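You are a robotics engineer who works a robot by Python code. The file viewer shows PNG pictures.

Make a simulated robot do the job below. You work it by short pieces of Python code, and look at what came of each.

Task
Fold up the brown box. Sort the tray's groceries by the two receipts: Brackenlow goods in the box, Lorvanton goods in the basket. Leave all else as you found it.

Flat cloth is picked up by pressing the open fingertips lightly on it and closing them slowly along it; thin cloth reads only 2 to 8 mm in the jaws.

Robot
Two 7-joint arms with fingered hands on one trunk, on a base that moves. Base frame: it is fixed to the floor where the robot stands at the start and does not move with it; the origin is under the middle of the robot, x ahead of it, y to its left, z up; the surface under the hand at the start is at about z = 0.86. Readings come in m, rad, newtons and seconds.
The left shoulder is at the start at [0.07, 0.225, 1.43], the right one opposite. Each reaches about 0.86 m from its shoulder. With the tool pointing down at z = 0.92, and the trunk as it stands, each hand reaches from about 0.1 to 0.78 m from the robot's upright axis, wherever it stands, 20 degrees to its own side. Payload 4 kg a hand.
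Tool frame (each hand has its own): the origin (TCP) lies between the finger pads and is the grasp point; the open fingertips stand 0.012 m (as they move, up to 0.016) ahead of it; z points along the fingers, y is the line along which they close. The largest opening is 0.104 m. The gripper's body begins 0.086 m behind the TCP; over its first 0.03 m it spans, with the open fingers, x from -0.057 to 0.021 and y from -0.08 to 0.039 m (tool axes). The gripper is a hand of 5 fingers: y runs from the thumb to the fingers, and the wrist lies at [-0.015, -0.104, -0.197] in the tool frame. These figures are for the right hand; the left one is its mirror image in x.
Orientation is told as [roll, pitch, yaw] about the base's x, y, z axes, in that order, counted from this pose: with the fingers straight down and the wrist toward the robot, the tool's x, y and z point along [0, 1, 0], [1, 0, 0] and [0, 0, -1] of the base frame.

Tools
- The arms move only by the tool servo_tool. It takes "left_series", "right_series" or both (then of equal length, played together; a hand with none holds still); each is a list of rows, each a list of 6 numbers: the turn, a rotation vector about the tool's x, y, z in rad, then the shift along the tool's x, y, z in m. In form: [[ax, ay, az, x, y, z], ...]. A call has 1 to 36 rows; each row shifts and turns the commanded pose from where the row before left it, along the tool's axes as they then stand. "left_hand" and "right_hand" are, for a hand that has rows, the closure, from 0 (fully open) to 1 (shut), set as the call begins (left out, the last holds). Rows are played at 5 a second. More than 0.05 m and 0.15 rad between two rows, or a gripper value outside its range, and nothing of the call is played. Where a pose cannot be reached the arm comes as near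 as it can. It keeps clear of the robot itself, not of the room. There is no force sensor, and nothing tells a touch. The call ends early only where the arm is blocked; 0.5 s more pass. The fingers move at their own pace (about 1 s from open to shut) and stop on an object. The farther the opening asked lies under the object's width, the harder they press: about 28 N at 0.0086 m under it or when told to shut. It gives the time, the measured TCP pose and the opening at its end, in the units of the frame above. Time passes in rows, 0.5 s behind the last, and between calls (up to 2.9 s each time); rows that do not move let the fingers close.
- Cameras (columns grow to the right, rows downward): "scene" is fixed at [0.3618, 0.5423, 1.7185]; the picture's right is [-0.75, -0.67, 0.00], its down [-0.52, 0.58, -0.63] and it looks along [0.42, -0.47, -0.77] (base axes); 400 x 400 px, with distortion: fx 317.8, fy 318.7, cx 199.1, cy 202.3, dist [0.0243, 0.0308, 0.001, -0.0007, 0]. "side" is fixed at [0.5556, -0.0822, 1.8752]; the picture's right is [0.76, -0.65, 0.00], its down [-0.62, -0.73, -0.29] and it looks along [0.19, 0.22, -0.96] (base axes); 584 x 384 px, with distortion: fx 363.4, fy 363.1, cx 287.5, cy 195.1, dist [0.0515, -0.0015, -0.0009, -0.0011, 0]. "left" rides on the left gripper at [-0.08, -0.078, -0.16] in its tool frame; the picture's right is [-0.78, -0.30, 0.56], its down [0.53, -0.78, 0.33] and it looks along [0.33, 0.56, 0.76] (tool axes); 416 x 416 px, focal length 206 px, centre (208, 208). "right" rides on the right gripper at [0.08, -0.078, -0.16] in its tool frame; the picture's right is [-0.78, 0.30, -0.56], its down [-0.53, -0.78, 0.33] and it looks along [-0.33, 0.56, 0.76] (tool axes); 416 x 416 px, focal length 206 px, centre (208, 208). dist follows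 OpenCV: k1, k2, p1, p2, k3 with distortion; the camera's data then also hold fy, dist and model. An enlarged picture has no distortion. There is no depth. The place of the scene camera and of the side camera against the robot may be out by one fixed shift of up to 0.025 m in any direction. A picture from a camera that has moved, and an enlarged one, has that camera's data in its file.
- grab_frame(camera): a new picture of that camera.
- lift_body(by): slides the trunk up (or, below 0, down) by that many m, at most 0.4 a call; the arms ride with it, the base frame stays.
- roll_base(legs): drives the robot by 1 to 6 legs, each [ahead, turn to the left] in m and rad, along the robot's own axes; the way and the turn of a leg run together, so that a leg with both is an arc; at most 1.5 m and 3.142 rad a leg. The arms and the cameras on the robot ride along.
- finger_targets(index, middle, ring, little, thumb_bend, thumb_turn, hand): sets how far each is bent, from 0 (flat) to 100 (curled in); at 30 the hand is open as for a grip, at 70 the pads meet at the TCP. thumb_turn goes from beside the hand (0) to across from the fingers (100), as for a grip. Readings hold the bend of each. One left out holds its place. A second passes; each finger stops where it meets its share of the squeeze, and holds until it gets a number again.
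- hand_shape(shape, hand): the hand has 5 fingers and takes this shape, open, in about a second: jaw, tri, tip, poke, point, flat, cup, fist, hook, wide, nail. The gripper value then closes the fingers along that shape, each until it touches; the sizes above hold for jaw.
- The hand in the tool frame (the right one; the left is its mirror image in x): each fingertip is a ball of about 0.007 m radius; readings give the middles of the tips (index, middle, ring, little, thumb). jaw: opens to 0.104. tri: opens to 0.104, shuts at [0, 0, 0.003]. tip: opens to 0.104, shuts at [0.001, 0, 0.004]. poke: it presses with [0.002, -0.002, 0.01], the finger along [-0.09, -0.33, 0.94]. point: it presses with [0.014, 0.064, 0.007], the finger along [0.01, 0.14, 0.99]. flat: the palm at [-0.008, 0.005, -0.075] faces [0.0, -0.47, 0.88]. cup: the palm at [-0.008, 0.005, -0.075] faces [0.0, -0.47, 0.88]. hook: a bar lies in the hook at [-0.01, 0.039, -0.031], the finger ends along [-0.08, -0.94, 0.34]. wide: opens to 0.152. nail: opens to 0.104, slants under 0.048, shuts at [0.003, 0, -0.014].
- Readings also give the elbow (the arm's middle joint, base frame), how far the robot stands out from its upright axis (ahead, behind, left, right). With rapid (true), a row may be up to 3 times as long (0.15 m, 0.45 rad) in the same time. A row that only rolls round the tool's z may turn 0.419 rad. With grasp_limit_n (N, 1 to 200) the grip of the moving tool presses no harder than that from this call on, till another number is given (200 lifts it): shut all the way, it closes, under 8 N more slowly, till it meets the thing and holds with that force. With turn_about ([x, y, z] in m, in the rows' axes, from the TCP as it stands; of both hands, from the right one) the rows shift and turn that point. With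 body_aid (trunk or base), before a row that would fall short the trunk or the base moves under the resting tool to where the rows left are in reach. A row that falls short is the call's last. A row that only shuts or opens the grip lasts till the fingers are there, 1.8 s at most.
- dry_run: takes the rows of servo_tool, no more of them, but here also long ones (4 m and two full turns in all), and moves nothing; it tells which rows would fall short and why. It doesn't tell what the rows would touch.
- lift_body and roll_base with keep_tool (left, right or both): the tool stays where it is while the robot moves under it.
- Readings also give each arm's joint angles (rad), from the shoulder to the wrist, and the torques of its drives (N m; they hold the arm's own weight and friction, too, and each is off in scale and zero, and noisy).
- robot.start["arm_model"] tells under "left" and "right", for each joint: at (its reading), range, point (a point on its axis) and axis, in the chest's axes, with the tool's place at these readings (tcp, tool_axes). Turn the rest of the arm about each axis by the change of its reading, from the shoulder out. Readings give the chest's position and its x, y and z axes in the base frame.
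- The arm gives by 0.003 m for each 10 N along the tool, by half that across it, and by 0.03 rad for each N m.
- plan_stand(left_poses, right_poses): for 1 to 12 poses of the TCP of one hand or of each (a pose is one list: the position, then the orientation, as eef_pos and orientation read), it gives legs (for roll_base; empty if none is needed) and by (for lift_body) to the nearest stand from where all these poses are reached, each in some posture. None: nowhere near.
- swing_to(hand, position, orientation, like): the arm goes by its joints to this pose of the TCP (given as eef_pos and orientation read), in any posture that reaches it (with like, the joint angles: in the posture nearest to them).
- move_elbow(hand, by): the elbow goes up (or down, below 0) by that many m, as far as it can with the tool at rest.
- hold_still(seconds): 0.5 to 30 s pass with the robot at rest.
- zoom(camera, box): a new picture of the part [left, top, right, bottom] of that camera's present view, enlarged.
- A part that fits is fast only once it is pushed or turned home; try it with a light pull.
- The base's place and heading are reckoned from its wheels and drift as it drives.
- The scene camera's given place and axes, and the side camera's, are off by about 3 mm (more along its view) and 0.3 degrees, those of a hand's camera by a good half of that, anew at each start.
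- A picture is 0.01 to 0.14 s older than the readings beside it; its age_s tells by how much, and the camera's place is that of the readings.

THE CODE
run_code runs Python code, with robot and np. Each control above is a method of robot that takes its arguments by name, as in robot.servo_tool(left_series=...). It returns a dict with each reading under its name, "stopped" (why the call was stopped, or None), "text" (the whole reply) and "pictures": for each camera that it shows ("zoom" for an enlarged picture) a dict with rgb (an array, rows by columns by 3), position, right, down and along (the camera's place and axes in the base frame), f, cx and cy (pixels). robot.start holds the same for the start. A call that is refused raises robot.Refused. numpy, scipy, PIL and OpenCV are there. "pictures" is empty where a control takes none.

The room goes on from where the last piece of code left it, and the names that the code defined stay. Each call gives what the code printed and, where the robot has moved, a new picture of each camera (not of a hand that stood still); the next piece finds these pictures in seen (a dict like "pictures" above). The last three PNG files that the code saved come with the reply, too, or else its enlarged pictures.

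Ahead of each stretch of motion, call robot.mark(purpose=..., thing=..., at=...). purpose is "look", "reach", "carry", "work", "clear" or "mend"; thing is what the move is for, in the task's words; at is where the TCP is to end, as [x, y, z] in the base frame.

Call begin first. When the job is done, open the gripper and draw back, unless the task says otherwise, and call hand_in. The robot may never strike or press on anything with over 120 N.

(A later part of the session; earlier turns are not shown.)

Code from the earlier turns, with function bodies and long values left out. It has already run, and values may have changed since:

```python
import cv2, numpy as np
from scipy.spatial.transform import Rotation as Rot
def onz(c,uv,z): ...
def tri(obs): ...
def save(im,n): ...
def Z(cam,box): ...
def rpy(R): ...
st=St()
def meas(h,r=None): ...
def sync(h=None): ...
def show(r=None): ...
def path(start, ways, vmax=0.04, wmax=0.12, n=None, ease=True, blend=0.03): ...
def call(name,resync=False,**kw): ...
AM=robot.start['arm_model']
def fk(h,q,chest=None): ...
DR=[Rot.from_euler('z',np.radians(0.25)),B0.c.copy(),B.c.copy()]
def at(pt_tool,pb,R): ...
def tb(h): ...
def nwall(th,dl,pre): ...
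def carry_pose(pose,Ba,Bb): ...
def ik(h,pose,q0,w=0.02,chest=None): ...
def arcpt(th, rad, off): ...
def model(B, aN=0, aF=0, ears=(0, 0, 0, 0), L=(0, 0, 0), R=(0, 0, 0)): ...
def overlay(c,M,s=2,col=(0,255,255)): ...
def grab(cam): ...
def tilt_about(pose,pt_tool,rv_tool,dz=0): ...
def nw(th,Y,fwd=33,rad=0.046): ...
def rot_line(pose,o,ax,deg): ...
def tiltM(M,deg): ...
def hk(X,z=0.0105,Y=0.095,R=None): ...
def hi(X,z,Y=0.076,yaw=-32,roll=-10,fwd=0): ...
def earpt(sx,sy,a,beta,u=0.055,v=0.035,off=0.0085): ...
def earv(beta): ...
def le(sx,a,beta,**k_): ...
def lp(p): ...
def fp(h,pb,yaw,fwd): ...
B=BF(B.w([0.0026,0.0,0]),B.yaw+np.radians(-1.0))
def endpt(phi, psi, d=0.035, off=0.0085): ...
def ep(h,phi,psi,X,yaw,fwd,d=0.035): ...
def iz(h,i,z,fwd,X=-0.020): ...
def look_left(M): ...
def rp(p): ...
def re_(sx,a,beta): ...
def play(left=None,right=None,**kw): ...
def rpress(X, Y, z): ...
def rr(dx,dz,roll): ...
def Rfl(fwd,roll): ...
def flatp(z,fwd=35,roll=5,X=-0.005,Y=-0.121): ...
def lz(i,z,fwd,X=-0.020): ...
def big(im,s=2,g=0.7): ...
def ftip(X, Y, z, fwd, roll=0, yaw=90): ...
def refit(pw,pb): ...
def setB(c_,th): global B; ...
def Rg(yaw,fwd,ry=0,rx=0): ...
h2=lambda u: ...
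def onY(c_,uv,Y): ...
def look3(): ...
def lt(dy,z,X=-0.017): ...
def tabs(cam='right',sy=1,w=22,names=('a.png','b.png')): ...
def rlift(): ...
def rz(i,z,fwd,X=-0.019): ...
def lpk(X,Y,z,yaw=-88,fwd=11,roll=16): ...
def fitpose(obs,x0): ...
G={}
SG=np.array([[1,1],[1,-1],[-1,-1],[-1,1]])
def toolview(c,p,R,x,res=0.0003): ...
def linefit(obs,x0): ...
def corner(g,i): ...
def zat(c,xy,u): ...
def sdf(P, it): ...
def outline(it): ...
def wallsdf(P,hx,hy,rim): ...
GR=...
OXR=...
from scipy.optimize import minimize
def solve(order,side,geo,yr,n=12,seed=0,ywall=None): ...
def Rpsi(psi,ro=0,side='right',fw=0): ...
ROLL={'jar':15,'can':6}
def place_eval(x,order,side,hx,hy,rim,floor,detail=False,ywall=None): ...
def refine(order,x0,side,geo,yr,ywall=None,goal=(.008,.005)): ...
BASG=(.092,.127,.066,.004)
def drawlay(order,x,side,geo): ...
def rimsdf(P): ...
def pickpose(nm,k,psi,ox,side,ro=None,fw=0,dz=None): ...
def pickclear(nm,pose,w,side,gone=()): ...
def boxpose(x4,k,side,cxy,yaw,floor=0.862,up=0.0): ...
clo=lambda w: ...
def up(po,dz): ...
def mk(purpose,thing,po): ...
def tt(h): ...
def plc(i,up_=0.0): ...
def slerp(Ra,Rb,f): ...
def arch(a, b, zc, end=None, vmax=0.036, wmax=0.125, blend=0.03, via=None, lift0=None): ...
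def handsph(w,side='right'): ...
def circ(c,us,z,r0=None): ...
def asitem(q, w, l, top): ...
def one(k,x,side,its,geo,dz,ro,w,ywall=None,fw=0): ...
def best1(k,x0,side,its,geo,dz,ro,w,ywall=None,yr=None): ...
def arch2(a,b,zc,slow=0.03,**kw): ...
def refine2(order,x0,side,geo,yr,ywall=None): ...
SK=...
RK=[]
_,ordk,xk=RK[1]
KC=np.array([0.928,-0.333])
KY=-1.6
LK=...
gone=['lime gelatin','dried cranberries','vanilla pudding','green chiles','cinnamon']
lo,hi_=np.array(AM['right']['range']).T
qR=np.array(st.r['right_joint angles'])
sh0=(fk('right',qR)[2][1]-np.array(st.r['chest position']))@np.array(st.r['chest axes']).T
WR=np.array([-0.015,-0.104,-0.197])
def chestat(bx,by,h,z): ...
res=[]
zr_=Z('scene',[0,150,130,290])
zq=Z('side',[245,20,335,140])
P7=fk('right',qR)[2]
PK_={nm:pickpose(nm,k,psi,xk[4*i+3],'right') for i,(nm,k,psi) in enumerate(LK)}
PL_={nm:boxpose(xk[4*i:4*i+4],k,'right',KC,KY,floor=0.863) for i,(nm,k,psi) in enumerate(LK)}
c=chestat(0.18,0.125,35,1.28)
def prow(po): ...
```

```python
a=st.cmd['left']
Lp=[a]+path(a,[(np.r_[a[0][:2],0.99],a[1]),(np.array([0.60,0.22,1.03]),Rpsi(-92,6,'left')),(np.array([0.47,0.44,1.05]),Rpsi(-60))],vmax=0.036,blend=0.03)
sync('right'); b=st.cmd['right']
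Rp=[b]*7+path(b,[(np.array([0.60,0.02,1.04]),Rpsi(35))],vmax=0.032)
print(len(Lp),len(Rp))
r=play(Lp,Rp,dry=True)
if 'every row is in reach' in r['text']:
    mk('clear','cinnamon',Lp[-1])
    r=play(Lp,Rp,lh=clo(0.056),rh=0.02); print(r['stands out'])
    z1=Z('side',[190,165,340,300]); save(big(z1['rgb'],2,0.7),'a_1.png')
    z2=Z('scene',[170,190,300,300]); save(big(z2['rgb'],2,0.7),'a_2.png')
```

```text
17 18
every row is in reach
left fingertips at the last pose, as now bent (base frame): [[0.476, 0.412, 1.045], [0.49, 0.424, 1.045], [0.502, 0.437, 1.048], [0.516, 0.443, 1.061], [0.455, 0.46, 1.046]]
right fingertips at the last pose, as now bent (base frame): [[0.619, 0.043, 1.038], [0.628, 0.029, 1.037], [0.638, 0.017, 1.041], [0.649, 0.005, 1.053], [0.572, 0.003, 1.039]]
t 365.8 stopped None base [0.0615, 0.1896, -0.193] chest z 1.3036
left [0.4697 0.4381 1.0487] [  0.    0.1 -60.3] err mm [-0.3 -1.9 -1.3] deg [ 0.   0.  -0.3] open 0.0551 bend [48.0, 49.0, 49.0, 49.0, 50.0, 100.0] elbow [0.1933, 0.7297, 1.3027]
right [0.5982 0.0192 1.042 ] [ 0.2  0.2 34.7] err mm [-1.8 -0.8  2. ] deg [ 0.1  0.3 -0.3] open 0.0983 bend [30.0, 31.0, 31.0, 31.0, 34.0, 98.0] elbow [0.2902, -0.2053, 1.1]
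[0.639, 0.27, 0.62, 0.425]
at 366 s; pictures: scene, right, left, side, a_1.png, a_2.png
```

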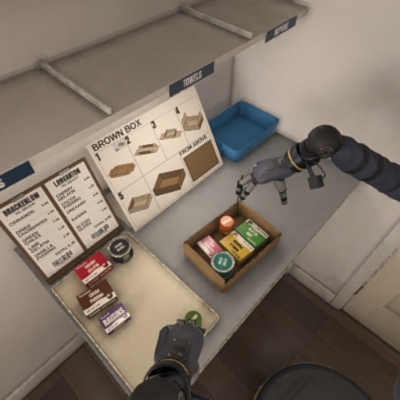

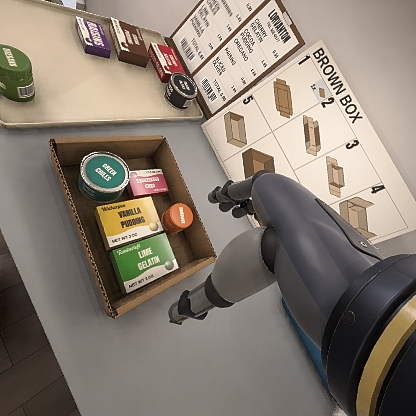

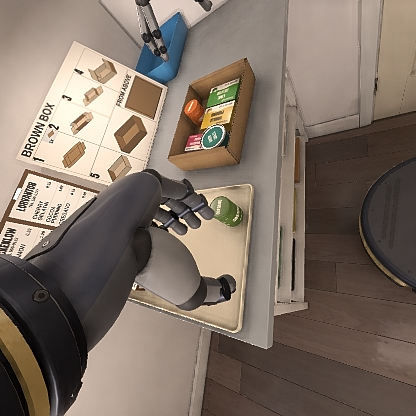

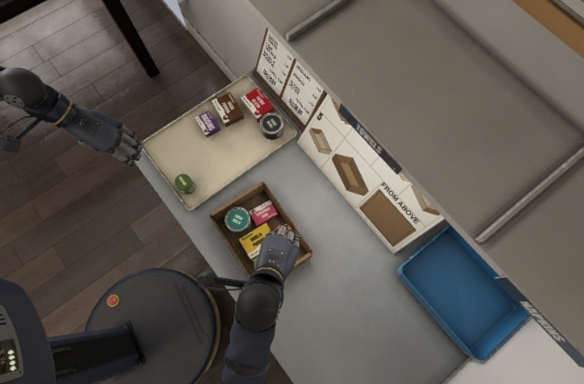

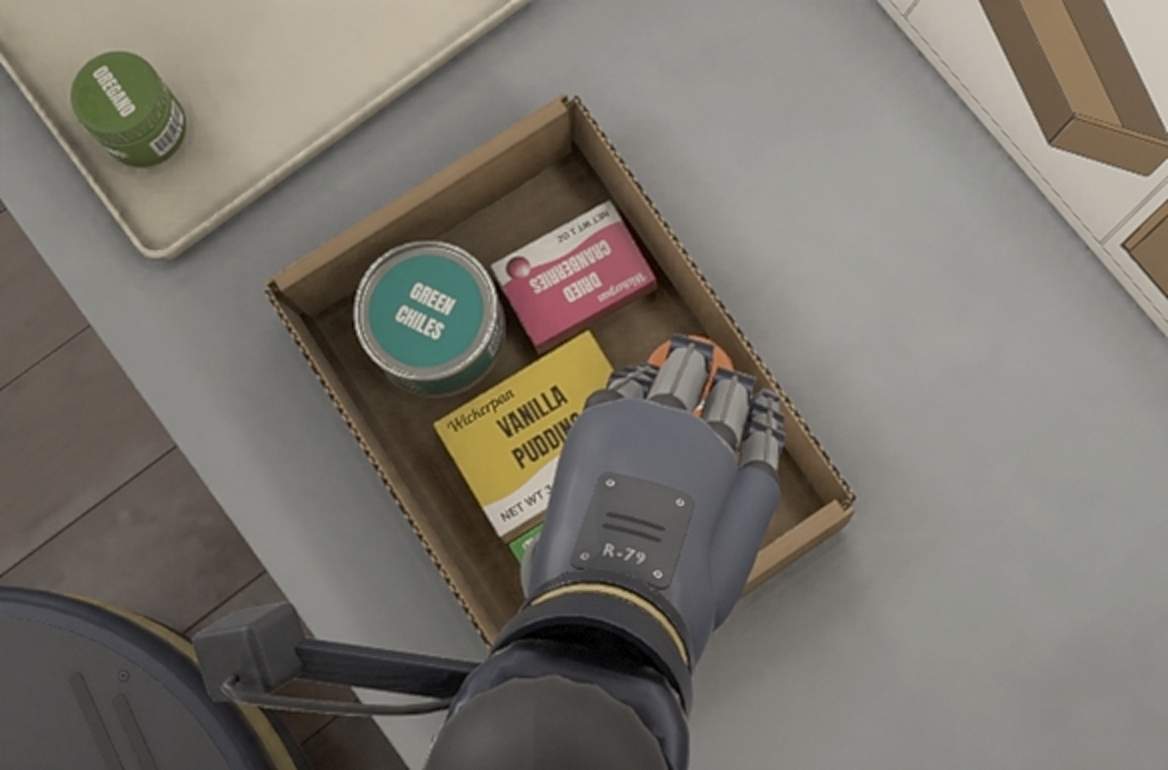

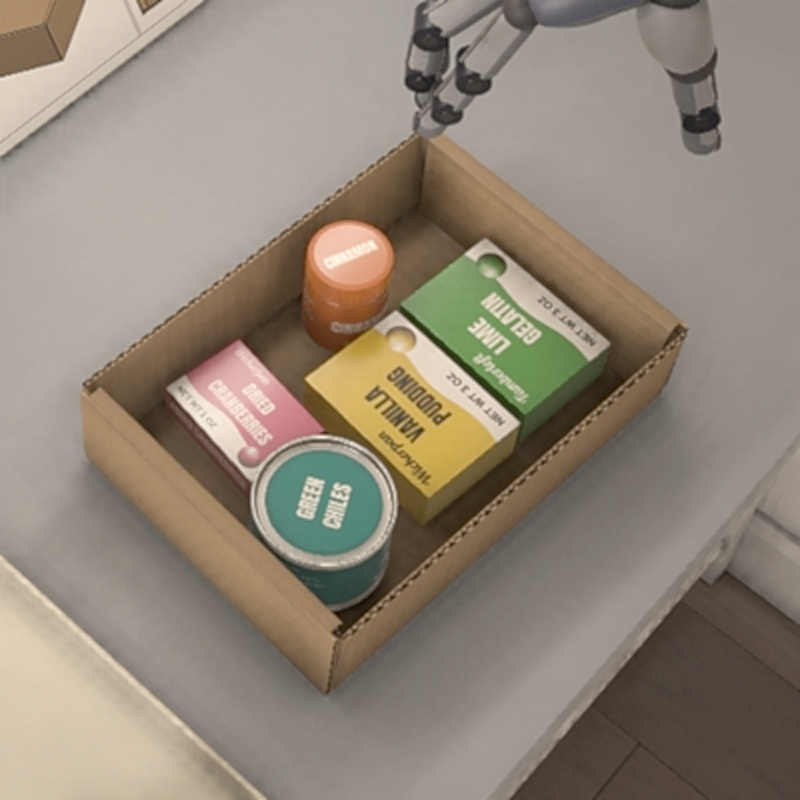

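```python
cl=grab('left'); zf=Z('left',[260,60,416,330]); save(big(zf['rgb'],2,0.7),'a_1.png')
for u in[(307,304),(305,140),(330,135),(373,123),(416,113)]: print(u,onz(cl,u,0.0).round(3))
print('table edge',[onz(cl,u,0.859).round(3) for u in[(268,346),(280,100)]])
```

```text
(307, 304) [0.573 0.529 0.   ]
(305, 140) [ 0.564 -0.441  0.   ]
(330, 135) [ 0.425 -0.433  0.   ]
(373, 123) [ 0.221 -0.444  0.   ]
(416, 113) [ 0.052 -0.441  0.   ]
table edge [array([0.477, 0.551, 0.859]), array([0.468, 0.085, 0.859])]
at 366 s; pictures: a_1.png
```

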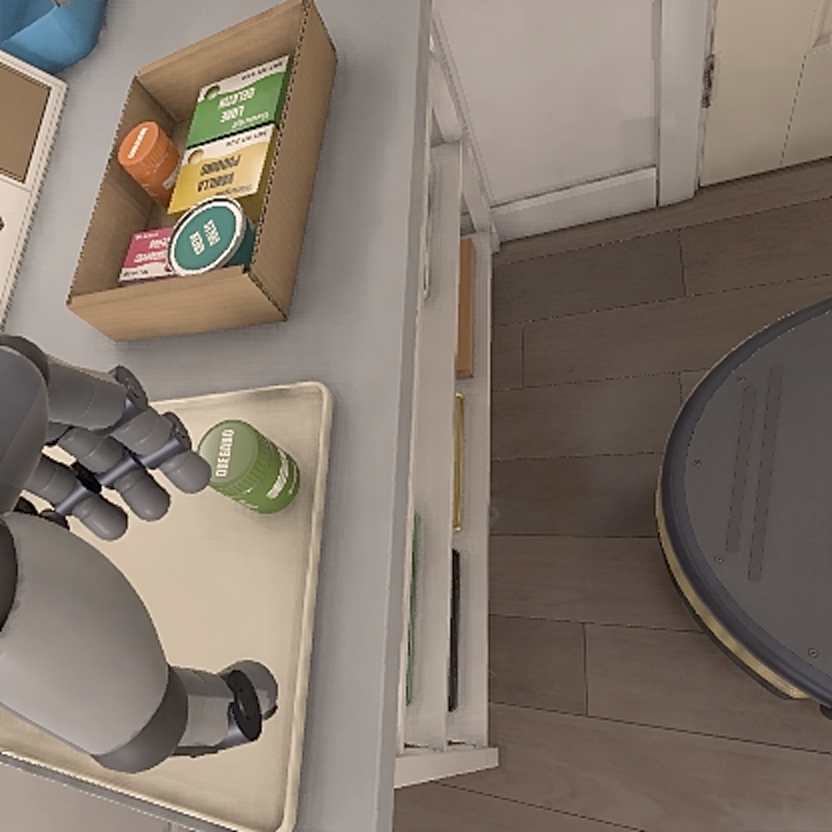

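```python
c=chestat(0.235,0.1557,29,1.304); s_=c[0]+c[1]@sh0; qR=np.array(st.r['right_joint angles'])
okk=True
for nm in PK_:
    for lab,po in(('pick',PK_[nm]),('place',PL_[nm])):
        q,e=ik('right',po,qR,chest=c); m=np.degrees(np.minimum(q-lo,hi_-q).min()); print(nm,lab,round(e,4),np.linalg.norm(po[0]+po[1]@WR-s_).round(3),np.degrees(q).round(0),'margin',m.round(0),'elbow',fk('right',q,c)[2][3].round(3))
```

```text
cocoa pudding pick 0.0002 0.553 [ 45.   9. -52.  68.  36. -55. -11.] margin 32.0 elbow [0.631 0.079 1.079]
cocoa pudding place 0.0006 0.607 [ -4.  60.  23.  45.  63. -43. -25.] margin 43.0 elbow [ 0.55  -0.257  1.143]
raisins pick 0.0006 0.568 [ 42. -10. -58.  62.  -7. -94.  89.] margin 13.0 elbow [0.566 0.164 1.071]
raisins place 0.0004 0.555 [ -3.  50.  23.  67.  47. -52.  -2.] margin 63.0 elbow [ 0.535 -0.228  1.095]
sliced olives pick 0.0004 0.518 [ 40.  15. -46.  80.   3. -83.  51.] margin 32.0 elbow [0.628 0.037 1.064]
sliced olives place 0.0004 0.502 [ -2.  42.  22.  84.   4. -87.  58.] margin 28.0 elbow [ 0.526 -0.2    1.065]
cherry gelatin pick 0.0006 0.583 [ 48.  12. -46.  57.  52. -54. -36.] margin 35.0 elbow [0.653 0.067 1.098]
cherry gelatin place 0.0005 0.573 [ -7.  53.  28.  61.  54. -49. -22.] margin 59.0 elbow [ 0.531 -0.245  1.112]
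oregano pick 0.0005 0.383 [  24.    7.  -72.  114.  -15. -110.   55.] margin 5.0 elbow [0.538 0.043 1.006]
oregano place 0.0005 0.547 [ -1.  54.  18.  70.  12. -89.  64.] margin 26.0 elbow [ 0.549 -0.238  1.116]
at 366 s; pictures: none, as the robot has not moved
```

```python
mk('reach','cocoa pudding',PK_['cocoa pudding'])
r=call('roll_base',resync=True,legs=[[0.177,0.0],[0.0,0.70]]); print(r['text'][:300]); show()
zr1=Z('right',[60,0,300,240]); save(big(zr1['rgb'],2,0.8),'a_1.png')
zl1=grab('left'); save(big(zl1['rgb'],2,0.8),'a_2.png')
```

```text
t: 369.3
left_eef_pos: [0.4037, 0.6046, 1.0474]
left_orientation: [-0.002, -0.002, -0.381]
left_opening: 0.0551
left_shape: jaw
left_bend: [48.0, 49.0, 49.0, 49.0, 50.0, 100.0]
left_fingertips: [[-0.0063, 0.0343, 0.004], [0.0109, 0.0346, 0.004], [0.028, 0.035, 0.0015], [0.0429, 0.037, -0.0127], [-0.
t 369.3 stopped None base [0.2379, 0.1572, 0.475] chest z 1.3039
left [0.4037 0.6046 1.0474] [ -0.1  -0.1 -21.8] err mm [0. 0. 0.] deg [0. 0. 0.] open 0.0551 bend [48.0, 49.0, 49.0, 49.0, 50.0, 100.0] elbow [0.0059, 0.6603, 1.3027]
right [0.7631 0.3558 1.0426] [ 0.3  0.2 73.5] err mm [0. 0. 0.] deg [0. 0. 0.] open 0.0983 bend [30.0, 31.0, 31.0, 31.0, 34.0, 98.0] elbow [0.6664, -0.013, 1.1017]
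at 369 s; pictures: scene, right, left, side, a_1.png, a_2.png
```

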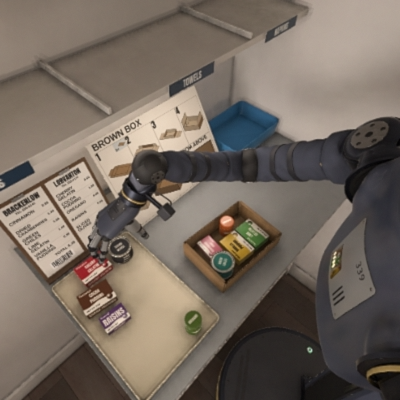

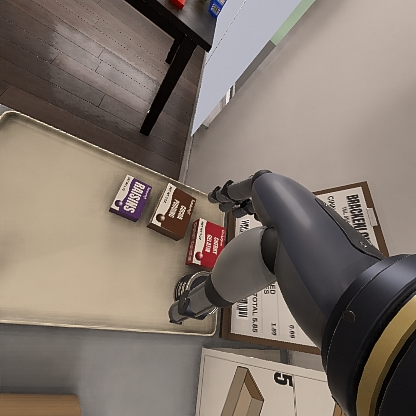

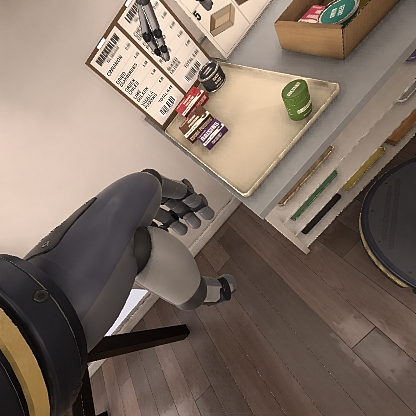

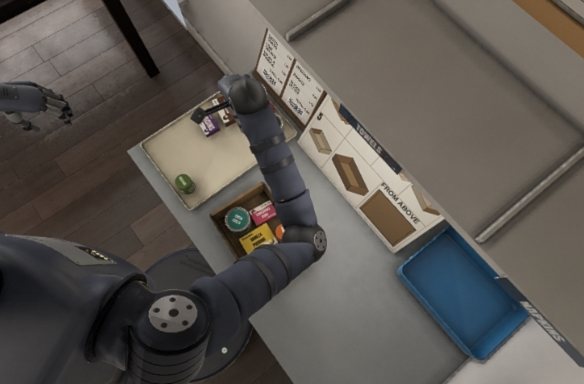

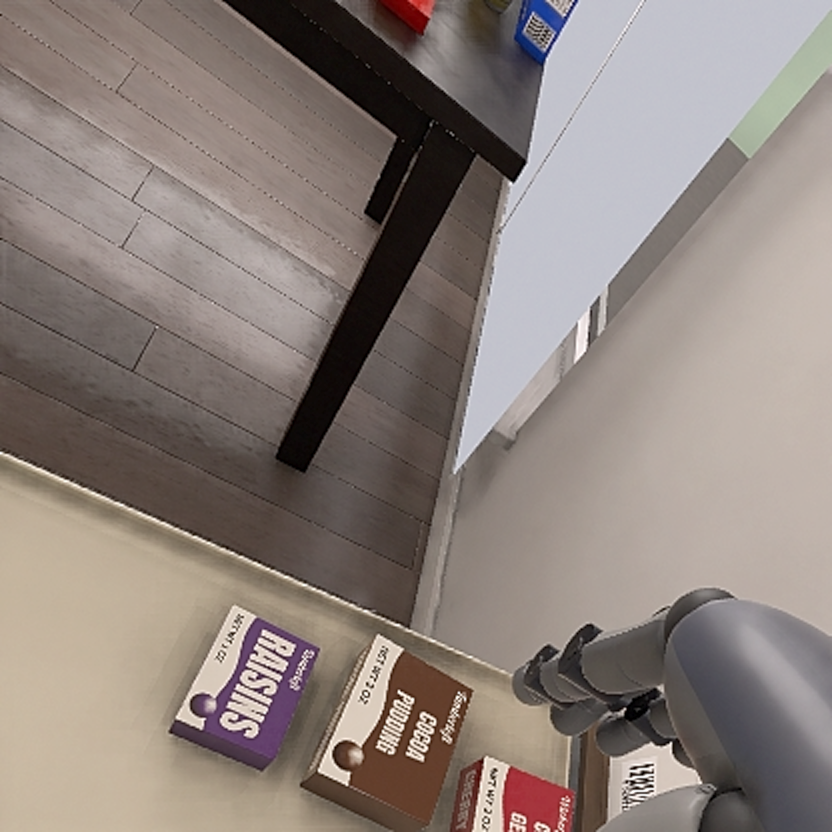

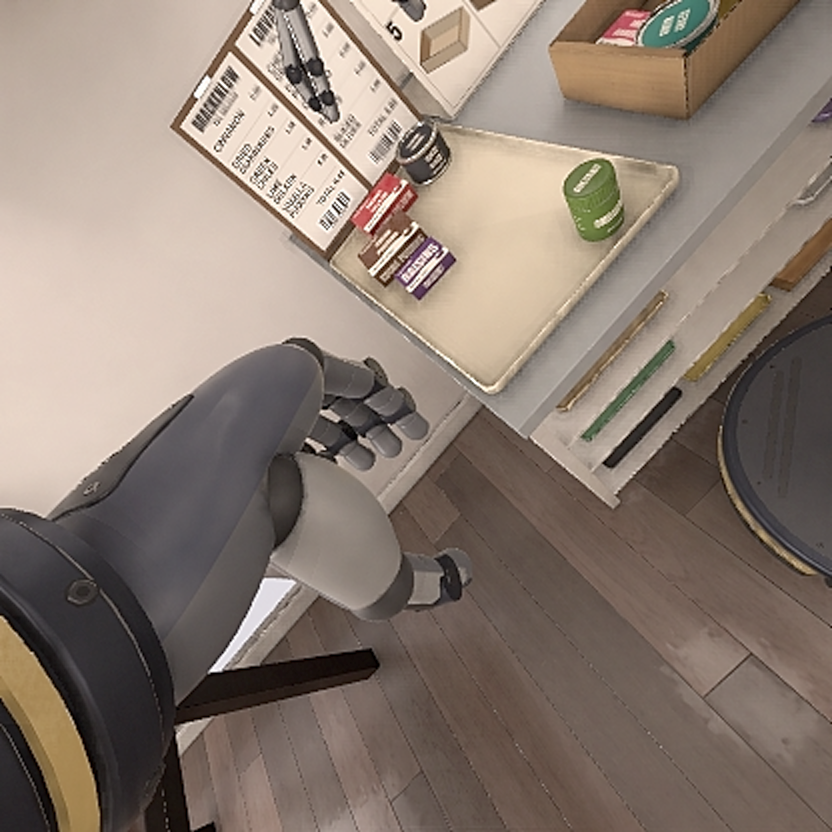

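```python
zr1=Z('right',[100,165,235,300]); zl1=Z('left',[265,0,365,125]); zl2=Z('left',[170,55,235,155])
save(big(zr1['rgb'],2,0.8),'a_1.png'); save(np.hstack([big(zl1['rgb'],2,0.8),big(zl2['rgb'],2,0.8)]),'a_2.png')
```

```text
at 369 s; pictures: a_1.png, a_2.png
```

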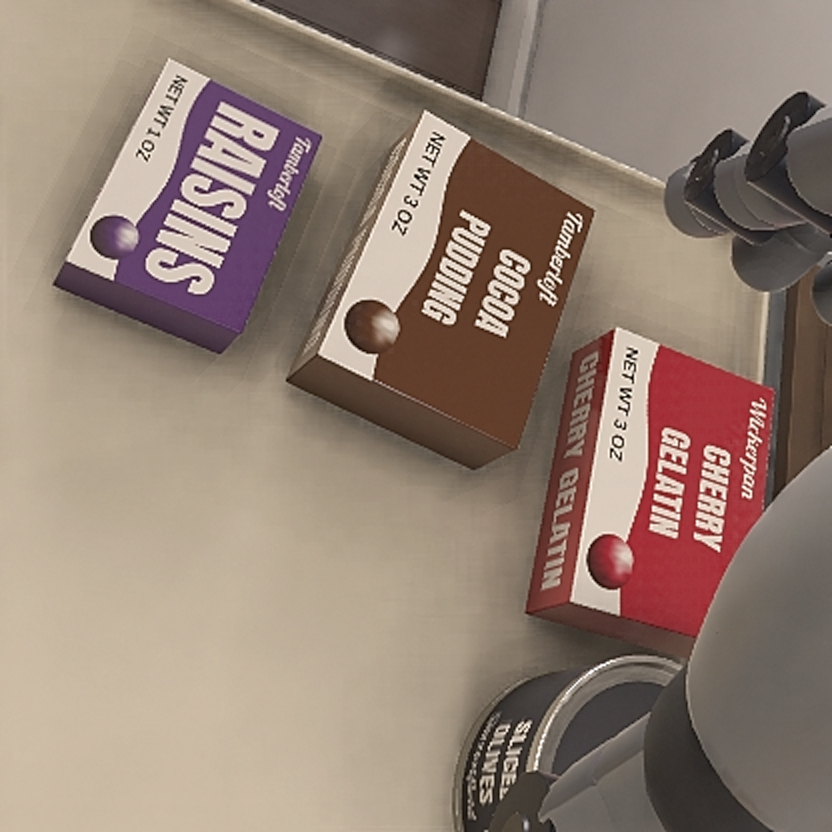

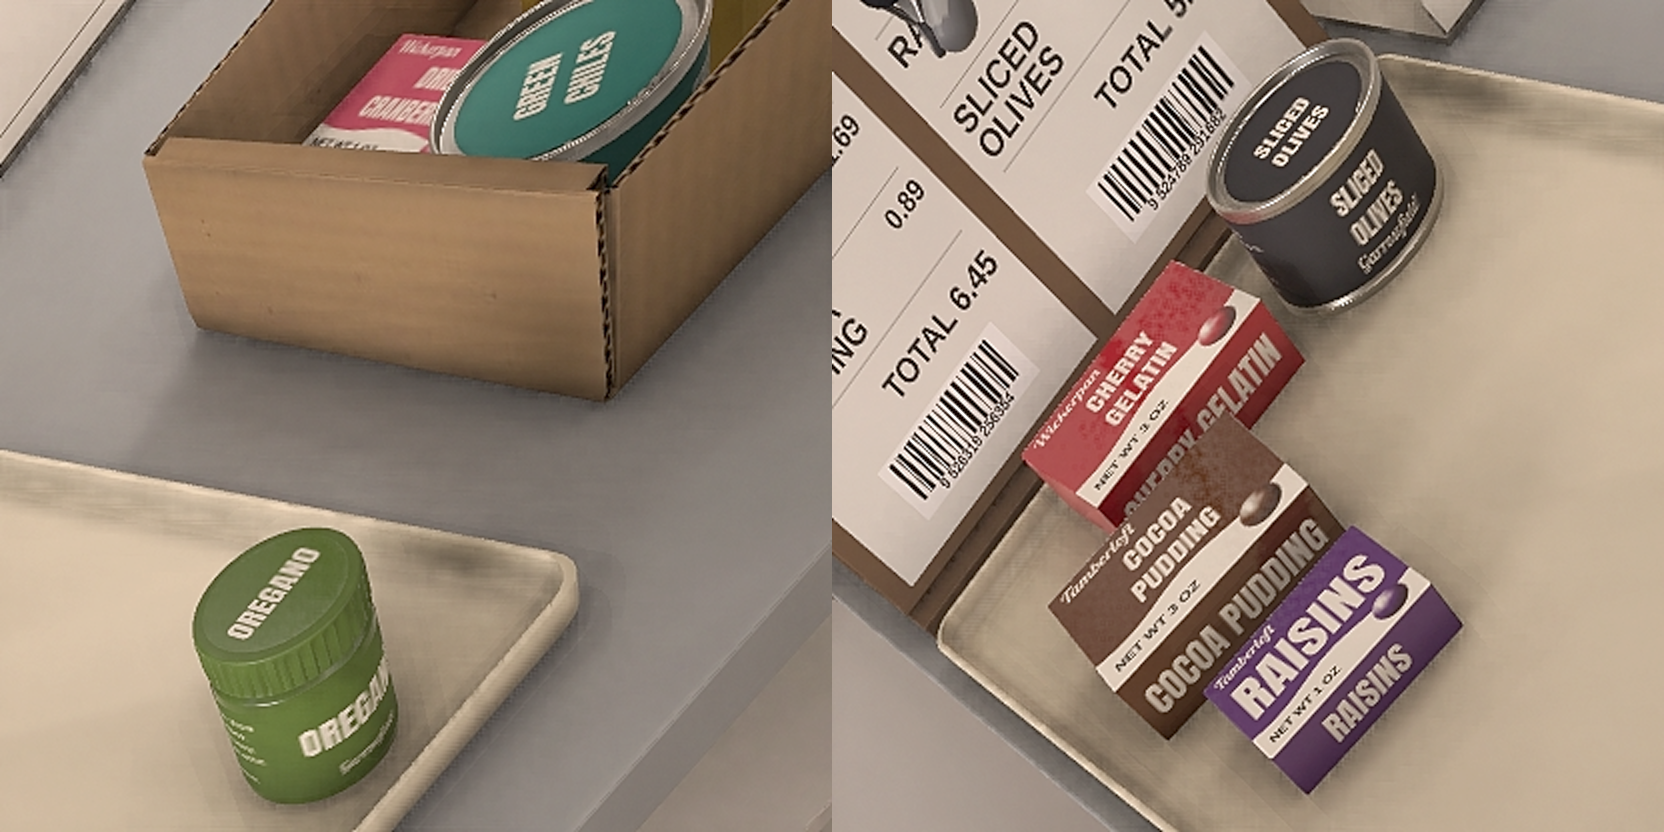

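```python
RO={'raisins':[(323,135),(241,331),(68,257),(170,58)],'cocoa pudding':[(594,210),(518,449),(319,355),(425,109)],'cherry gelatin':[(775,389),None,(571,601),(617,326)]}
LO={'raisins':[(1202-832,695),(1351-832,526),(1431-832,585),(1275-832,759)],'cocoa pudding':[(1047-832,604),(1226-832,416),(1310-832,484),(1116-832,691)],'cherry gelatin':[(1020-832,455),(1175-832,260),(1263-832,303),(1096-832,508)]}
new={}
for nm in RO:
    g=G[nm]; idx=[i for i in range(4) if RO[nm][i]]
    c1,t1=refit([onz(zr1,h2(RO[nm][i]),g['top']) for i in idx],(SG*[g['w'],g['l']]/2)[idx])
    T3=[tri([(zr1,h2(RO[nm][i])),(zl2,h2(LO[nm][i]))]) for i in idx]
    c2,t2=refit([t[0] for t in T3],(SG*[g['w'],g['l']]/2)[idx])
    print(nm,'old',g['c'].round(4),round(g['yaw'],1),'d right',((c1-g['c'])*1000).round(1),'d both',((c2-g['c'])*1000).round(1),'z',np.round([t[0][2] for t in T3],4),np.round([t[1][0]*1000 for t in T3],1)); new[nm]=(c1,t1,c2,t2)
print('oregano',((onz(zl1,h2((277,594)),0.9215)[:2]-G['oregano']['c'])*1000).round(1),'olives',((onz(zl2,h2((1292-832,128)),0.909)[:2]-G['sliced olives']['c'])*1000).round(1))
print('box foot',((onz(zl1,h2((606,400)),0.859)-B.w([-.083,.120,0]))*1000).round(1),((onz(zl1,h2((198,326)),0.859)-B.w([.083,.120,0]))*1000).round(1))
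```

```text
res mm [[-0.0, 0.6], [-0.1, -0.6], [-0.1, -0.7], [0.2, 0.7]] c [0.7169 0.4609] yaw -8.83
res mm [[-0.5, -0.0], [0.0, -0.4], [0.2, -0.4], [0.3, 0.8]] c [0.7173 0.4617] yaw -8.64
raisins old [0.7121 0.4693] -7.6 d right [ 4.8 -8.4] d both [ 5.2 -7.6] z [0.8837 0.8848 0.8843 0.8837] [1.3 1.  0.5 0.4]
res mm [[0.7, 0.7], [0.2, -0.6], [-0.5, -0.0], [-0.4, -0.0]] c [0.7915 0.4571] yaw -11.39
res mm [[0.7, 1.0], [-0.2, -1.0], [-0.1, -0.2], [-0.4, 0.1]] c [0.7921 0.4579] yaw -11.05
cocoa pudding old [0.7879 0.4673] -9.9 d right [  3.6 -10.1] d both [ 4.3 -9.4] z [0.8933 0.8907 0.8921 0.8926] [1.5 0.9 0.7 0.8]
res mm [[0.3, -0.0], [-0.0, -0.2], [-0.2, 0.2]] c [0.8689 0.4112] yaw -4.45
res mm [[0.6, 0.2], [-0.2, -0.2], [-0.4, 0.0]] c [0.8696 0.4119] yaw -4.36
cherry gelatin old [0.8657 0.4216] -4.3 d right [  3.3 -10.4] d both [ 3.9 -9.6] z [0.8933 0.8914 0.8925] [1.3 0.7 1.2]
oregano [ 5.  -5.9] olives [  3.7 -11. ]
box foot [ 2.9 -9.7  0. ] [  2.  -12.6   0. ]
at 369 s; pictures: none, as the robot has not moved
```

```python
def shiftall(rot,p0,d):
    global KC,KY
    Rt_=Rot.from_euler('z',rot); f=lambda p:(Rt_.apply(np.r_[p[:2]-p0,0])[:2]+p0+d)
    for g in G.values():
        g['c']=f(g['c'])
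        if 'yaw' in g: g['yaw']+=np.degrees(rot)
    KC=f(KC); KY+=np.degrees(rot); setB(f(B.c),np.degrees(B.yaw+rot))
    DR[0]=Rt_*DR[0]; DR[2]=np.r_[f(DR[2]),DR[2][2]]; return f
fsh=shiftall(-0.0115,np.array([0.79,0.46]),np.array([0.0043,-0.0088]))
TRC=fsh(np.array([0.713,0.4125]))
def rimsdf(P):
    a=np.radians(-2.26); d=P[...,:2]-TRC
    u=np.abs(d[...,0]*np.cos(a)+d[...,1]*np.sin(a))-0.199; v=np.abs(-d[...,0]*np.sin(a)+d[...,1]*np.cos(a))-0.1295
    e=np.abs(np.maximum(u,v))-0.004; z=P[...,2]-0.875
    return np.hypot(np.maximum(e,0),np.maximum(z,0))+np.minimum(np.maximum(e,z),0)
for nm,(c1,t1,c2,t2) in new.items(): G[nm]['c']=(c1+c2)/2; G[nm]['yaw']=(t1+t2+G[nm]['yaw'])/3
print(KC,KY,G['sliced olives']['c'],G['oregano']['c'])
GR['bigL']=(GR['bigL'][0],.085,.0085,90); xk[3]=-0.009
gone=['lime gelatin','dried cranberries','vanilla pudding','green chiles','cinnamon']
po=pickpose('cocoa pudding','bigL',G['cocoa pudding']['yaw']+90,xk[3],'right'); print(po[0],pickclear('',po,.1,'right',gone))
sync('right'); a=st.cmd['right']
Rp=path(a,[up(po,0.085),up(po,0.03)],vmax=0.03,blend=0.025)[:-1]+[up(po,0.024),up(po,0.01),po]
print(len(Rp),np.round([p[0] for p in Rp],3))
r=play(None,Rp,dry=True)
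if 'every row is in reach' in r['text']:
    mk('reach','cocoa pudding',po); r=play(None,Rp); print(tt('right'))
    z3=Z('right',[86,130,286,330]); save(big(z3['rgb'],2,0.8),'a_3.png')
```

```text
[ 0.9232 -0.3433] -2.258901464400447 [0.8541 0.3256] [0.5525 0.342 ]
[0.783  0.4592 0.8835] {'cocoa pudding': 2.4, 'rim': 4.7, 'floor': 7.6}
10 [[0.765 0.368 1.034]
 [0.77  0.39  1.018]
 [0.774 0.413 1.002]
 [0.778 0.435 0.986]
 [0.782 0.453 0.968]
 [0.783 0.459 0.944]
 [0.783 0.459 0.923]
 [0.783 0.459 0.908]
 [0.783 0.459 0.894]
 [0.783 0.459 0.884]]
every row is in reach
right fingertips at the last pose, as now bent (base frame): [[0.788, 0.518, 0.88], [0.804, 0.515, 0.881], [0.819, 0.512, 0.888], [0.832, 0.508, 0.909], [0.771, 0.402, 0.881]]
t 371.5 stopped None base [0.2379, 0.1572, 0.475] chest z 1.3039
left [0.4035 0.6046 1.0475] [ -0.1  -0.1 -21.8] err mm [-0.2  0.   0.1] deg [0. 0. 0.] open 0.0551 bend [48.0, 49.0, 49.0, 49.0, 50.0, 100.0] elbow [0.0098, 0.6604, 1.3034]
right [0.7834 0.4581 0.883 ] [-8.9 -0.2 79.3] err mm [ 0.4 -1.1 -0.5] deg [0.2 0.1 0.3] open 0.0983 bend [30.0, 31.0, 31.0, 31.0, 34.0, 98.0] elbow [0.6281, 0.0717, 1.0756]
[[ 0.0058  0.0578  0.0022]
 [-0.0105  0.0575  0.0039]
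 [-0.0272  0.0572  0.0001]
 [-0.0428  0.0569 -0.0194]
 [-0.0003 -0.0588  0.0018]]
at 372 s; pictures: scene, right, side, a_3.png
```

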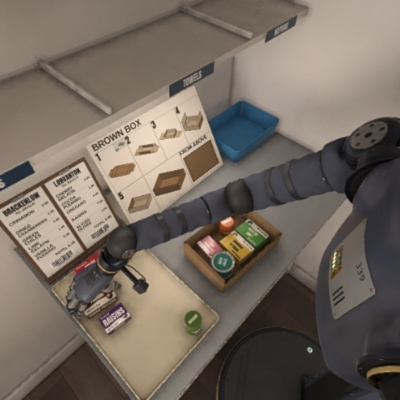

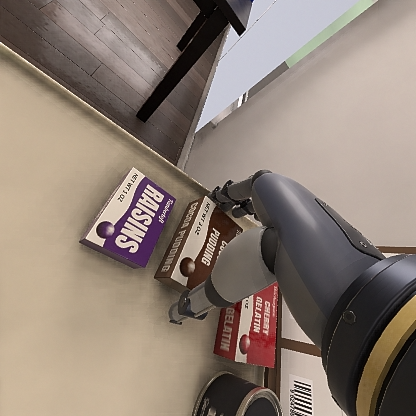

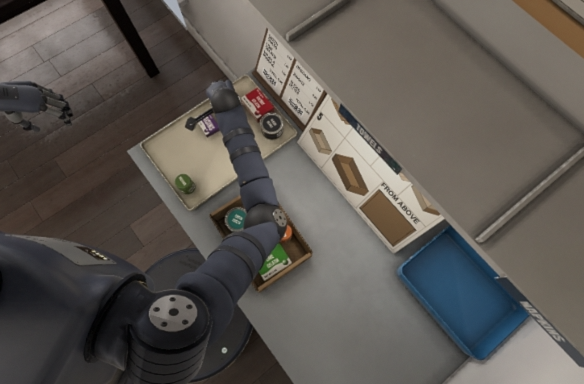

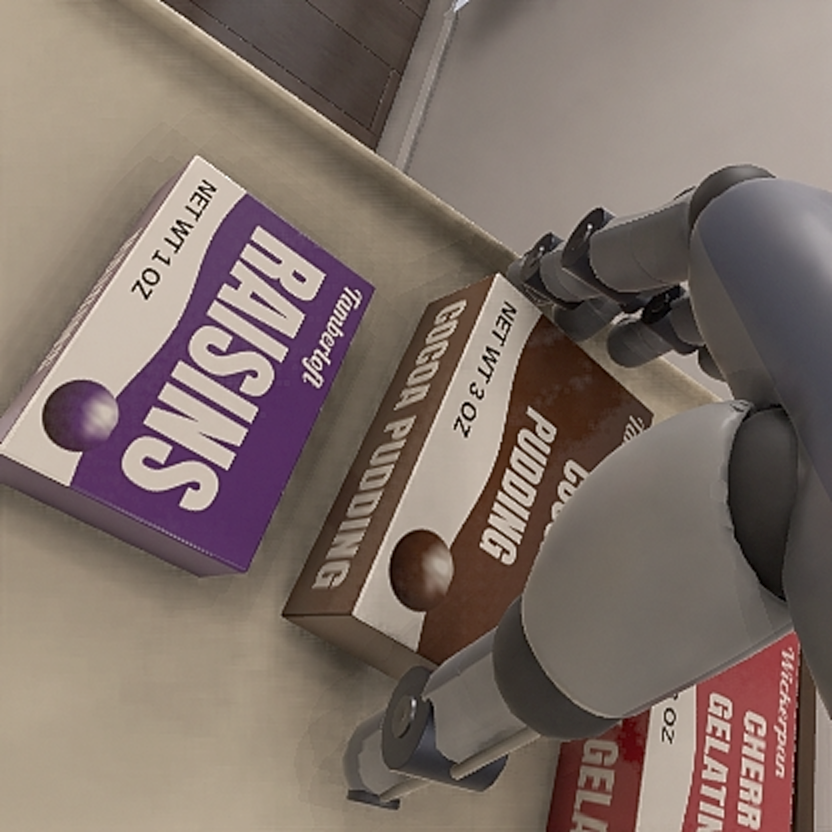

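```python
def plk(i): return boxpose(xk[4*i:4*i+4],ordk[i],'right',KC,KY,floor=0.863)
def vias(a,b,zc,pts):
    # via points with the turn spread evenly along the way
    P=[a[0][:2]]+[np.array(p) for p in pts]+[b[0][:2]]; s=np.cumsum([np.linalg.norm(q-p) for p,q in zip(P[:-1],P[1:])]); s=s/s[-1]
    return [(np.r_[p,zc],slerp(a[1],b[1],f)) for p,f in zip(P[1:-1],s[:-1])]
a=st.cmd['right']; tgt=plk(0); hv=(np.r_[tgt[0][:2],0.962],tgt[1]); print(tgt[0])
Rp=[a]+arch(a,hv,0.985,via=vias(a,hv,0.99,[(0.775,0.2),(0.795,-0.21)]),vmax=0.043,blend=0.04); print(len(Rp),np.round([p[0] for p in Rp],3).tolist())
r=play(None,Rp,dry=True)
if 'every row is in reach' in r['text']:
    mk('carry','cocoa pudding',tgt)
    r=play(None,Rp,rh=clo(0.071),grasp_limit_n=16); print(tt('right'))
    z3=grab('right'); save(big(z3['rgb'],2,0.8),'a_3.png')
    zb=Z('side',[385,215,545,375]); save(big(zb['rgb'],2,0.7),'a_1.png')
    zb2=Z('scene',[195,80,305,190]); save(big(zb2['rgb'],2,0.8),'a_2.png')
```

```text
[ 0.9278 -0.4084  0.8825]
27 [[0.783, 0.459, 0.884], [0.783, 0.459, 0.906], [0.783, 0.459, 0.948], [0.783, 0.446, 0.978], [0.782, 0.412, 0.986], [0.78, 0.37, 0.987], [0.779, 0.328, 0.988], [0.778, 0.287, 0.988], [0.776, 0.245, 0.989], [0.776, 0.203, 0.99], [0.777, 0.161, 0.99], [0.779, 0.119, 0.99], [0.781, 0.077, 0.99], [0.783, 0.035, 0.99], [0.785, -0.007, 0.99], [0.787, -0.049, 0.99], [0.789, -0.091, 0.99], [0.791, -0.133, 0.99], [0.793, -0.175, 0.99], [0.802, -0.215, 0.99], [0.822, -0.251, 0.989], [0.845, -0.285, 0.988], [0.869, -0.32, 0.987], [0.892, -0.355, 0.986], [0.914, -0.388, 0.984], [0.927, -0.408, 0.976], [0.928, -0.408, 0.962]]
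every row is in reach
right fingertips at the last pose, as now bent (base frame): [[0.986, -0.404, 0.957], [0.986, -0.421, 0.959], [0.985, -0.436, 0.965], [0.984, -0.449, 0.986], [0.869, -0.406, 0.959]]
t 379.1 stopped None base [0.2379, 0.1572, 0.475] chest z 1.3045
left [0.4037 0.6043 1.0476] [  0.   -0.1 -21.8] err mm [ 0.  -0.3  0.2] deg [ 0.1 -0.   0. ] open 0.0551 bend [48.0, 49.0, 49.0, 49.0, 50.0, 100.0] elbow [0.0088, 0.6615, 1.3039]
right [ 0.9294 -0.4087  0.9591] [-9.1  0.1 -1.9] err mm [ 1.6 -0.3 -2.9] deg [-0.1  0.1 -0. ] open 0.0785 bend [38.0, 38.0, 38.0, 42.0, 42.0, 99.0] elbow [0.6238, -0.2502, 1.3506]
[[ 0.006   0.0483  0.0046]
 [-0.0108  0.0481  0.0039]
 [-0.0268  0.0489  0.0002]
 [-0.0436  0.0446 -0.0132]
 [-0.0004 -0.0464  0.003 ]]
at 379 s; pictures: scene, right, side, a_3.png, a_1.png, a_2.png
```

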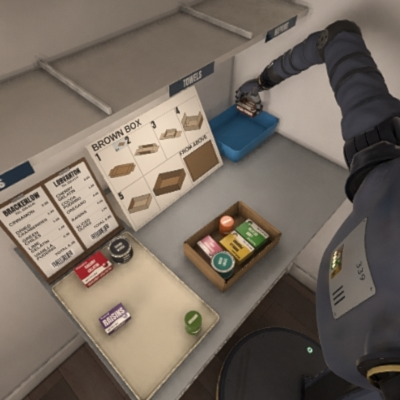

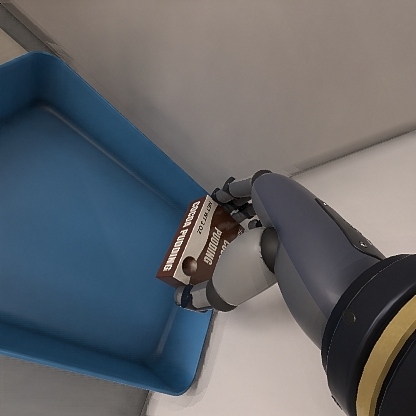

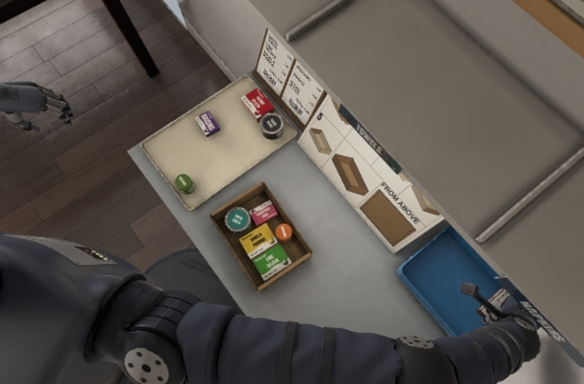

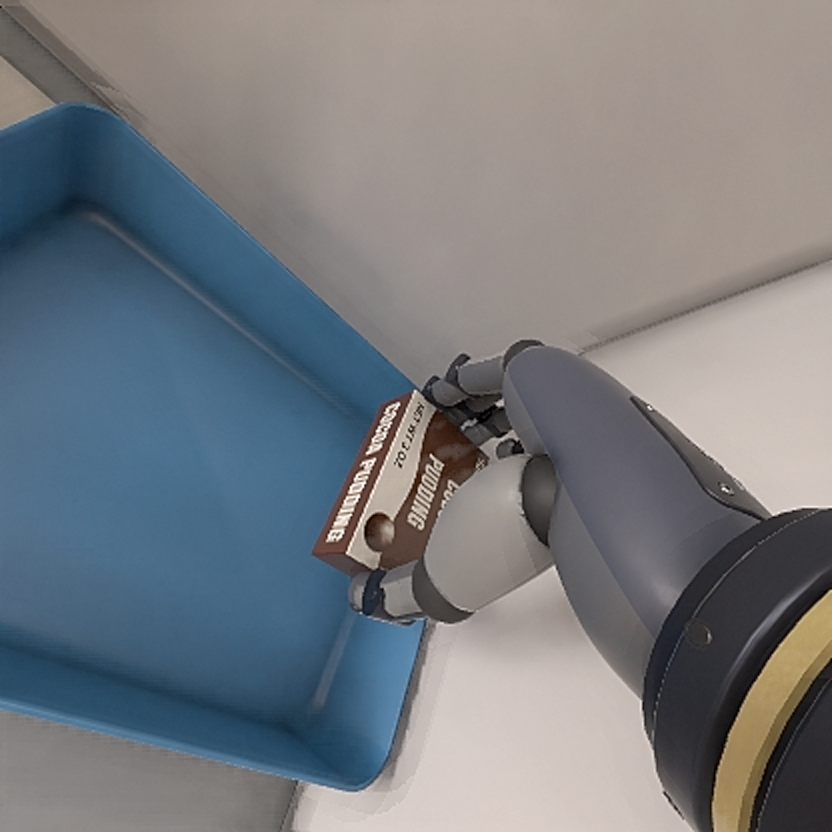

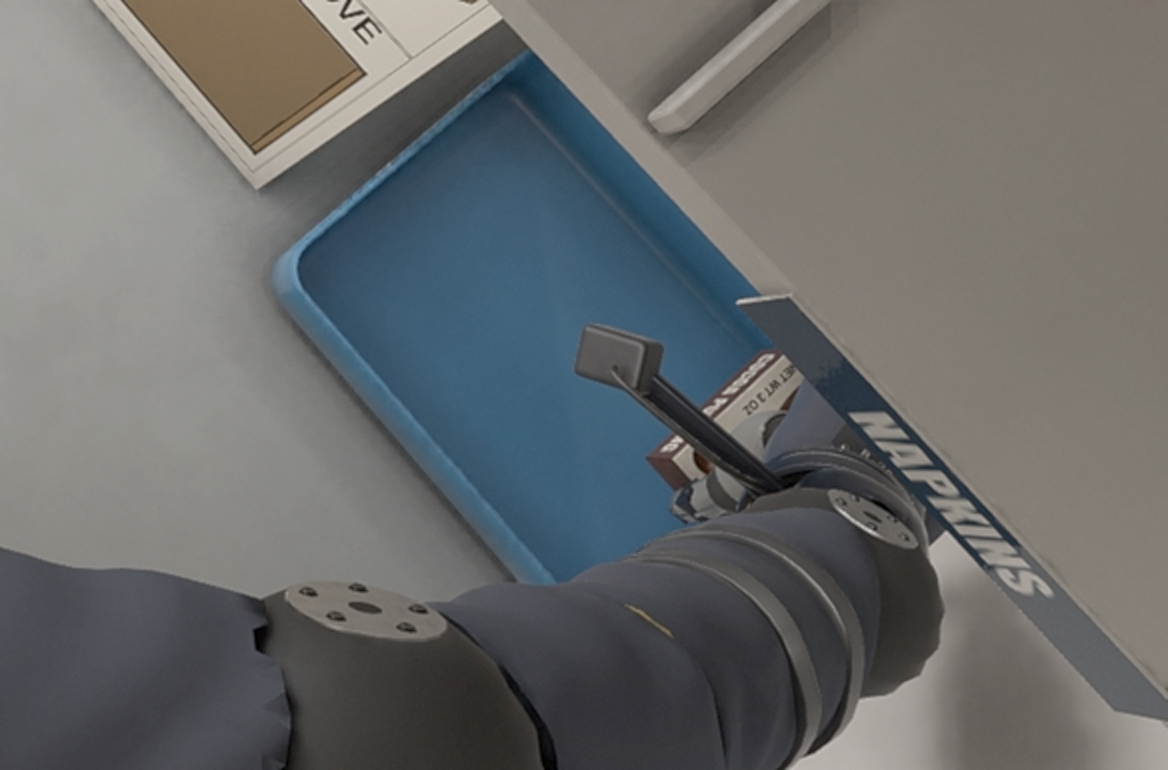

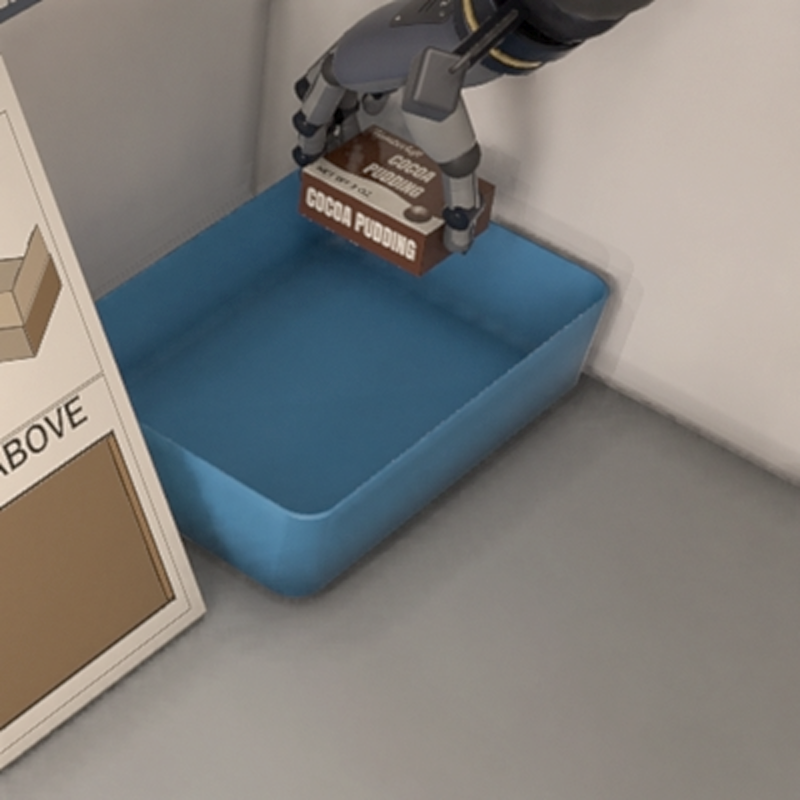

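```python
def kb(p): return (Rot.from_euler('z',-KY,degrees=True).apply(np.r_[p[:2]-KC,0]))[:2]
for z_ in(0.921,0.925,0.929):
    print(z_,{k:[kb(onz(z3,h2(u),z_)).round(4).tolist() for u in v] for k,v in dict(far=[(150,146),(400,371)],near=[(0,708),(330,787)],right=[(425,630),(396,738)],left=[(0,130),(52,108)]).items()})
    print('   side',{k:[kb(onz(zb,h2(u),z_)).round(4).tolist() for u in v] for k,v in dict(near=[(340,330),(480,500)],left=[(330,222),(510,68)]).items()},'scene',{k:[kb(onz(zb2,h2(u),z_)).round(4).tolist() for u in v] for k,v in dict(near=[(360,497),(585,310)],right=[(500,224),(590,272)],far=[(110,292),(290,175)],left=[(150,425),(280,508)]).items()})
print('floor',[kb(onz(z3,h2(u),0.866)).round(4).tolist() for u in[(100,222),(350,412),(345,630),(320,705)]])
print('TCP',kb(meas('right')[0]),'cocoa',[kb(onz(z3,h2(u),meas('right')[0][2]+0.009)).round(4) for u in[(414,390),(345,553),(488,458)]])
```

```text
0.921 {'far': [[0.0961, 0.1096], [0.0969, -0.0556]], 'near': [[-0.1048, 0.0178], [-0.1054, -0.1063]], 'right': [[-0.0332, -0.1355], [-0.0826, -0.1356]], 'left': [[0.0519, 0.1371], [0.0757, 0.1366]]}
   side {'near': [[-0.0956, 0.0919], [-0.0985, -0.0121]], 'left': [[-0.0611, 0.1352], [0.0726, 0.1346]]} scene {'near': [[-0.1008, 0.0988], [-0.0944, -0.1056]], 'right': [[-0.014, -0.1375], [-0.0766, -0.1357]], 'far': [[0.1033, 0.0615], [0.1023, -0.0921]], 'left': [[0.0127, 0.1302], [-0.0769, 0.133]]}
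0.925 {'far': [[0.0925, 0.1081], [0.0933, -0.0536]], 'near': [[-0.104, 0.0183], [-0.1046, -0.1032]], 'right': [[-0.0339, -0.1318], [-0.0823, -0.1319]], 'left': [[0.0493, 0.1349], [0.0726, 0.1345]]}
   side {'near': [[-0.0968, 0.0925], [-0.0997, -0.011]], 'left': [[-0.0624, 0.1356], [0.0707, 0.135]]} scene {'near': [[-0.1033, 0.1027], [-0.0969, -0.1006]], 'right': [[-0.0169, -0.1324], [-0.0793, -0.1306]], 'far': [[0.0997, 0.0656], [0.0988, -0.0873]], 'left': [[0.0096, 0.1339], [-0.0796, 0.1367]]}
0.929 {'far': [[0.0889, 0.1065], [0.0897, -0.0515]], 'near': [[-0.1032, 0.0187], [-0.1038, -0.1]], 'right': [[-0.0347, -0.128], [-0.082, -0.1281]], 'left': [[0.0467, 0.1328], [0.0695, 0.1324]]}
   side {'near': [[-0.098, 0.0932], [-0.1009, -0.0099]], 'left': [[-0.0638, 0.1361], [0.0688, 0.1355]]} scene {'near': [[-0.1058, 0.1066], [-0.0995, -0.0957]], 'right': [[-0.0199, -0.1273], [-0.0819, -0.1255]], 'far': [[0.0961, 0.0697], [0.0952, -0.0824]], 'left': [[0.0065, 0.1377], [-0.0822, 0.1404]]}
floor [[0.0815, 0.1147], [0.0842, -0.0603], [-0.0437, -0.1224], [-0.0831, -0.1243]]
TCP [ 0.0088 -0.0651] cocoa [array([ 0.0516, -0.0428]), array([-0.0315, -0.0419]), array([ 0.0507, -0.1032])]
at 379 s; pictures: none, as the robot has not moved
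```

```python
KC=KC+np.array([-0.004,0.001]); sync('right'); a=st.cmd['right']; tgt=plk(0); tgt=(np.r_[tgt[0][:2],0.8812],tgt[1])
Rp=path(a,[up(tgt,0.055),tgt],vmax=0.018,blend=0.012)
r=play(None,Rp,dry=True)
if 'every row is in reach' in r['text']:
    mk('carry','cocoa pudding',tgt); r=play(None,Rp)
    z3=grab('right'); save(big(z3['rgb'],2,0.8),'a_3.png')
    zb2=Z('scene',[195,80,305,190]); save(big(zb2['rgb'],2,0.8),'a_2.png')
```

```text
every row is in reach
right fingertips at the last pose, as now bent (base frame): [[0.971, -0.402, 0.878], [0.971, -0.419, 0.881], [0.971, -0.434, 0.887], [0.966, -0.448, 0.903], [0.877, -0.405, 0.88]]
t 383.6 stopped None base [0.2379, 0.1572, 0.475] chest z 1.3045
left [0.4036 0.6041 1.0477] [  0.   -0.1 -21.8] err mm [-0.1 -0.5  0.3] deg [ 0.1 -0.   0. ] open 0.0551 bend [48.0, 49.0, 49.0, 49.0, 50.0, 100.0] elbow [0.0067, 0.6581, 1.3018]
right [ 0.9233 -0.4083  0.8838] [-9.   0.1 -2.1] err mm [-0.5 -0.9  2.6] deg [ 0.   0.1 -0.2] open 0.0813 bend [38.0, 38.0, 39.0, 42.0, 40.0, 99.0] elbow [0.5809, -0.2843, 1.2512]
at 384 s; pictures: scene, right, side, a_3.png, a_2.png
```

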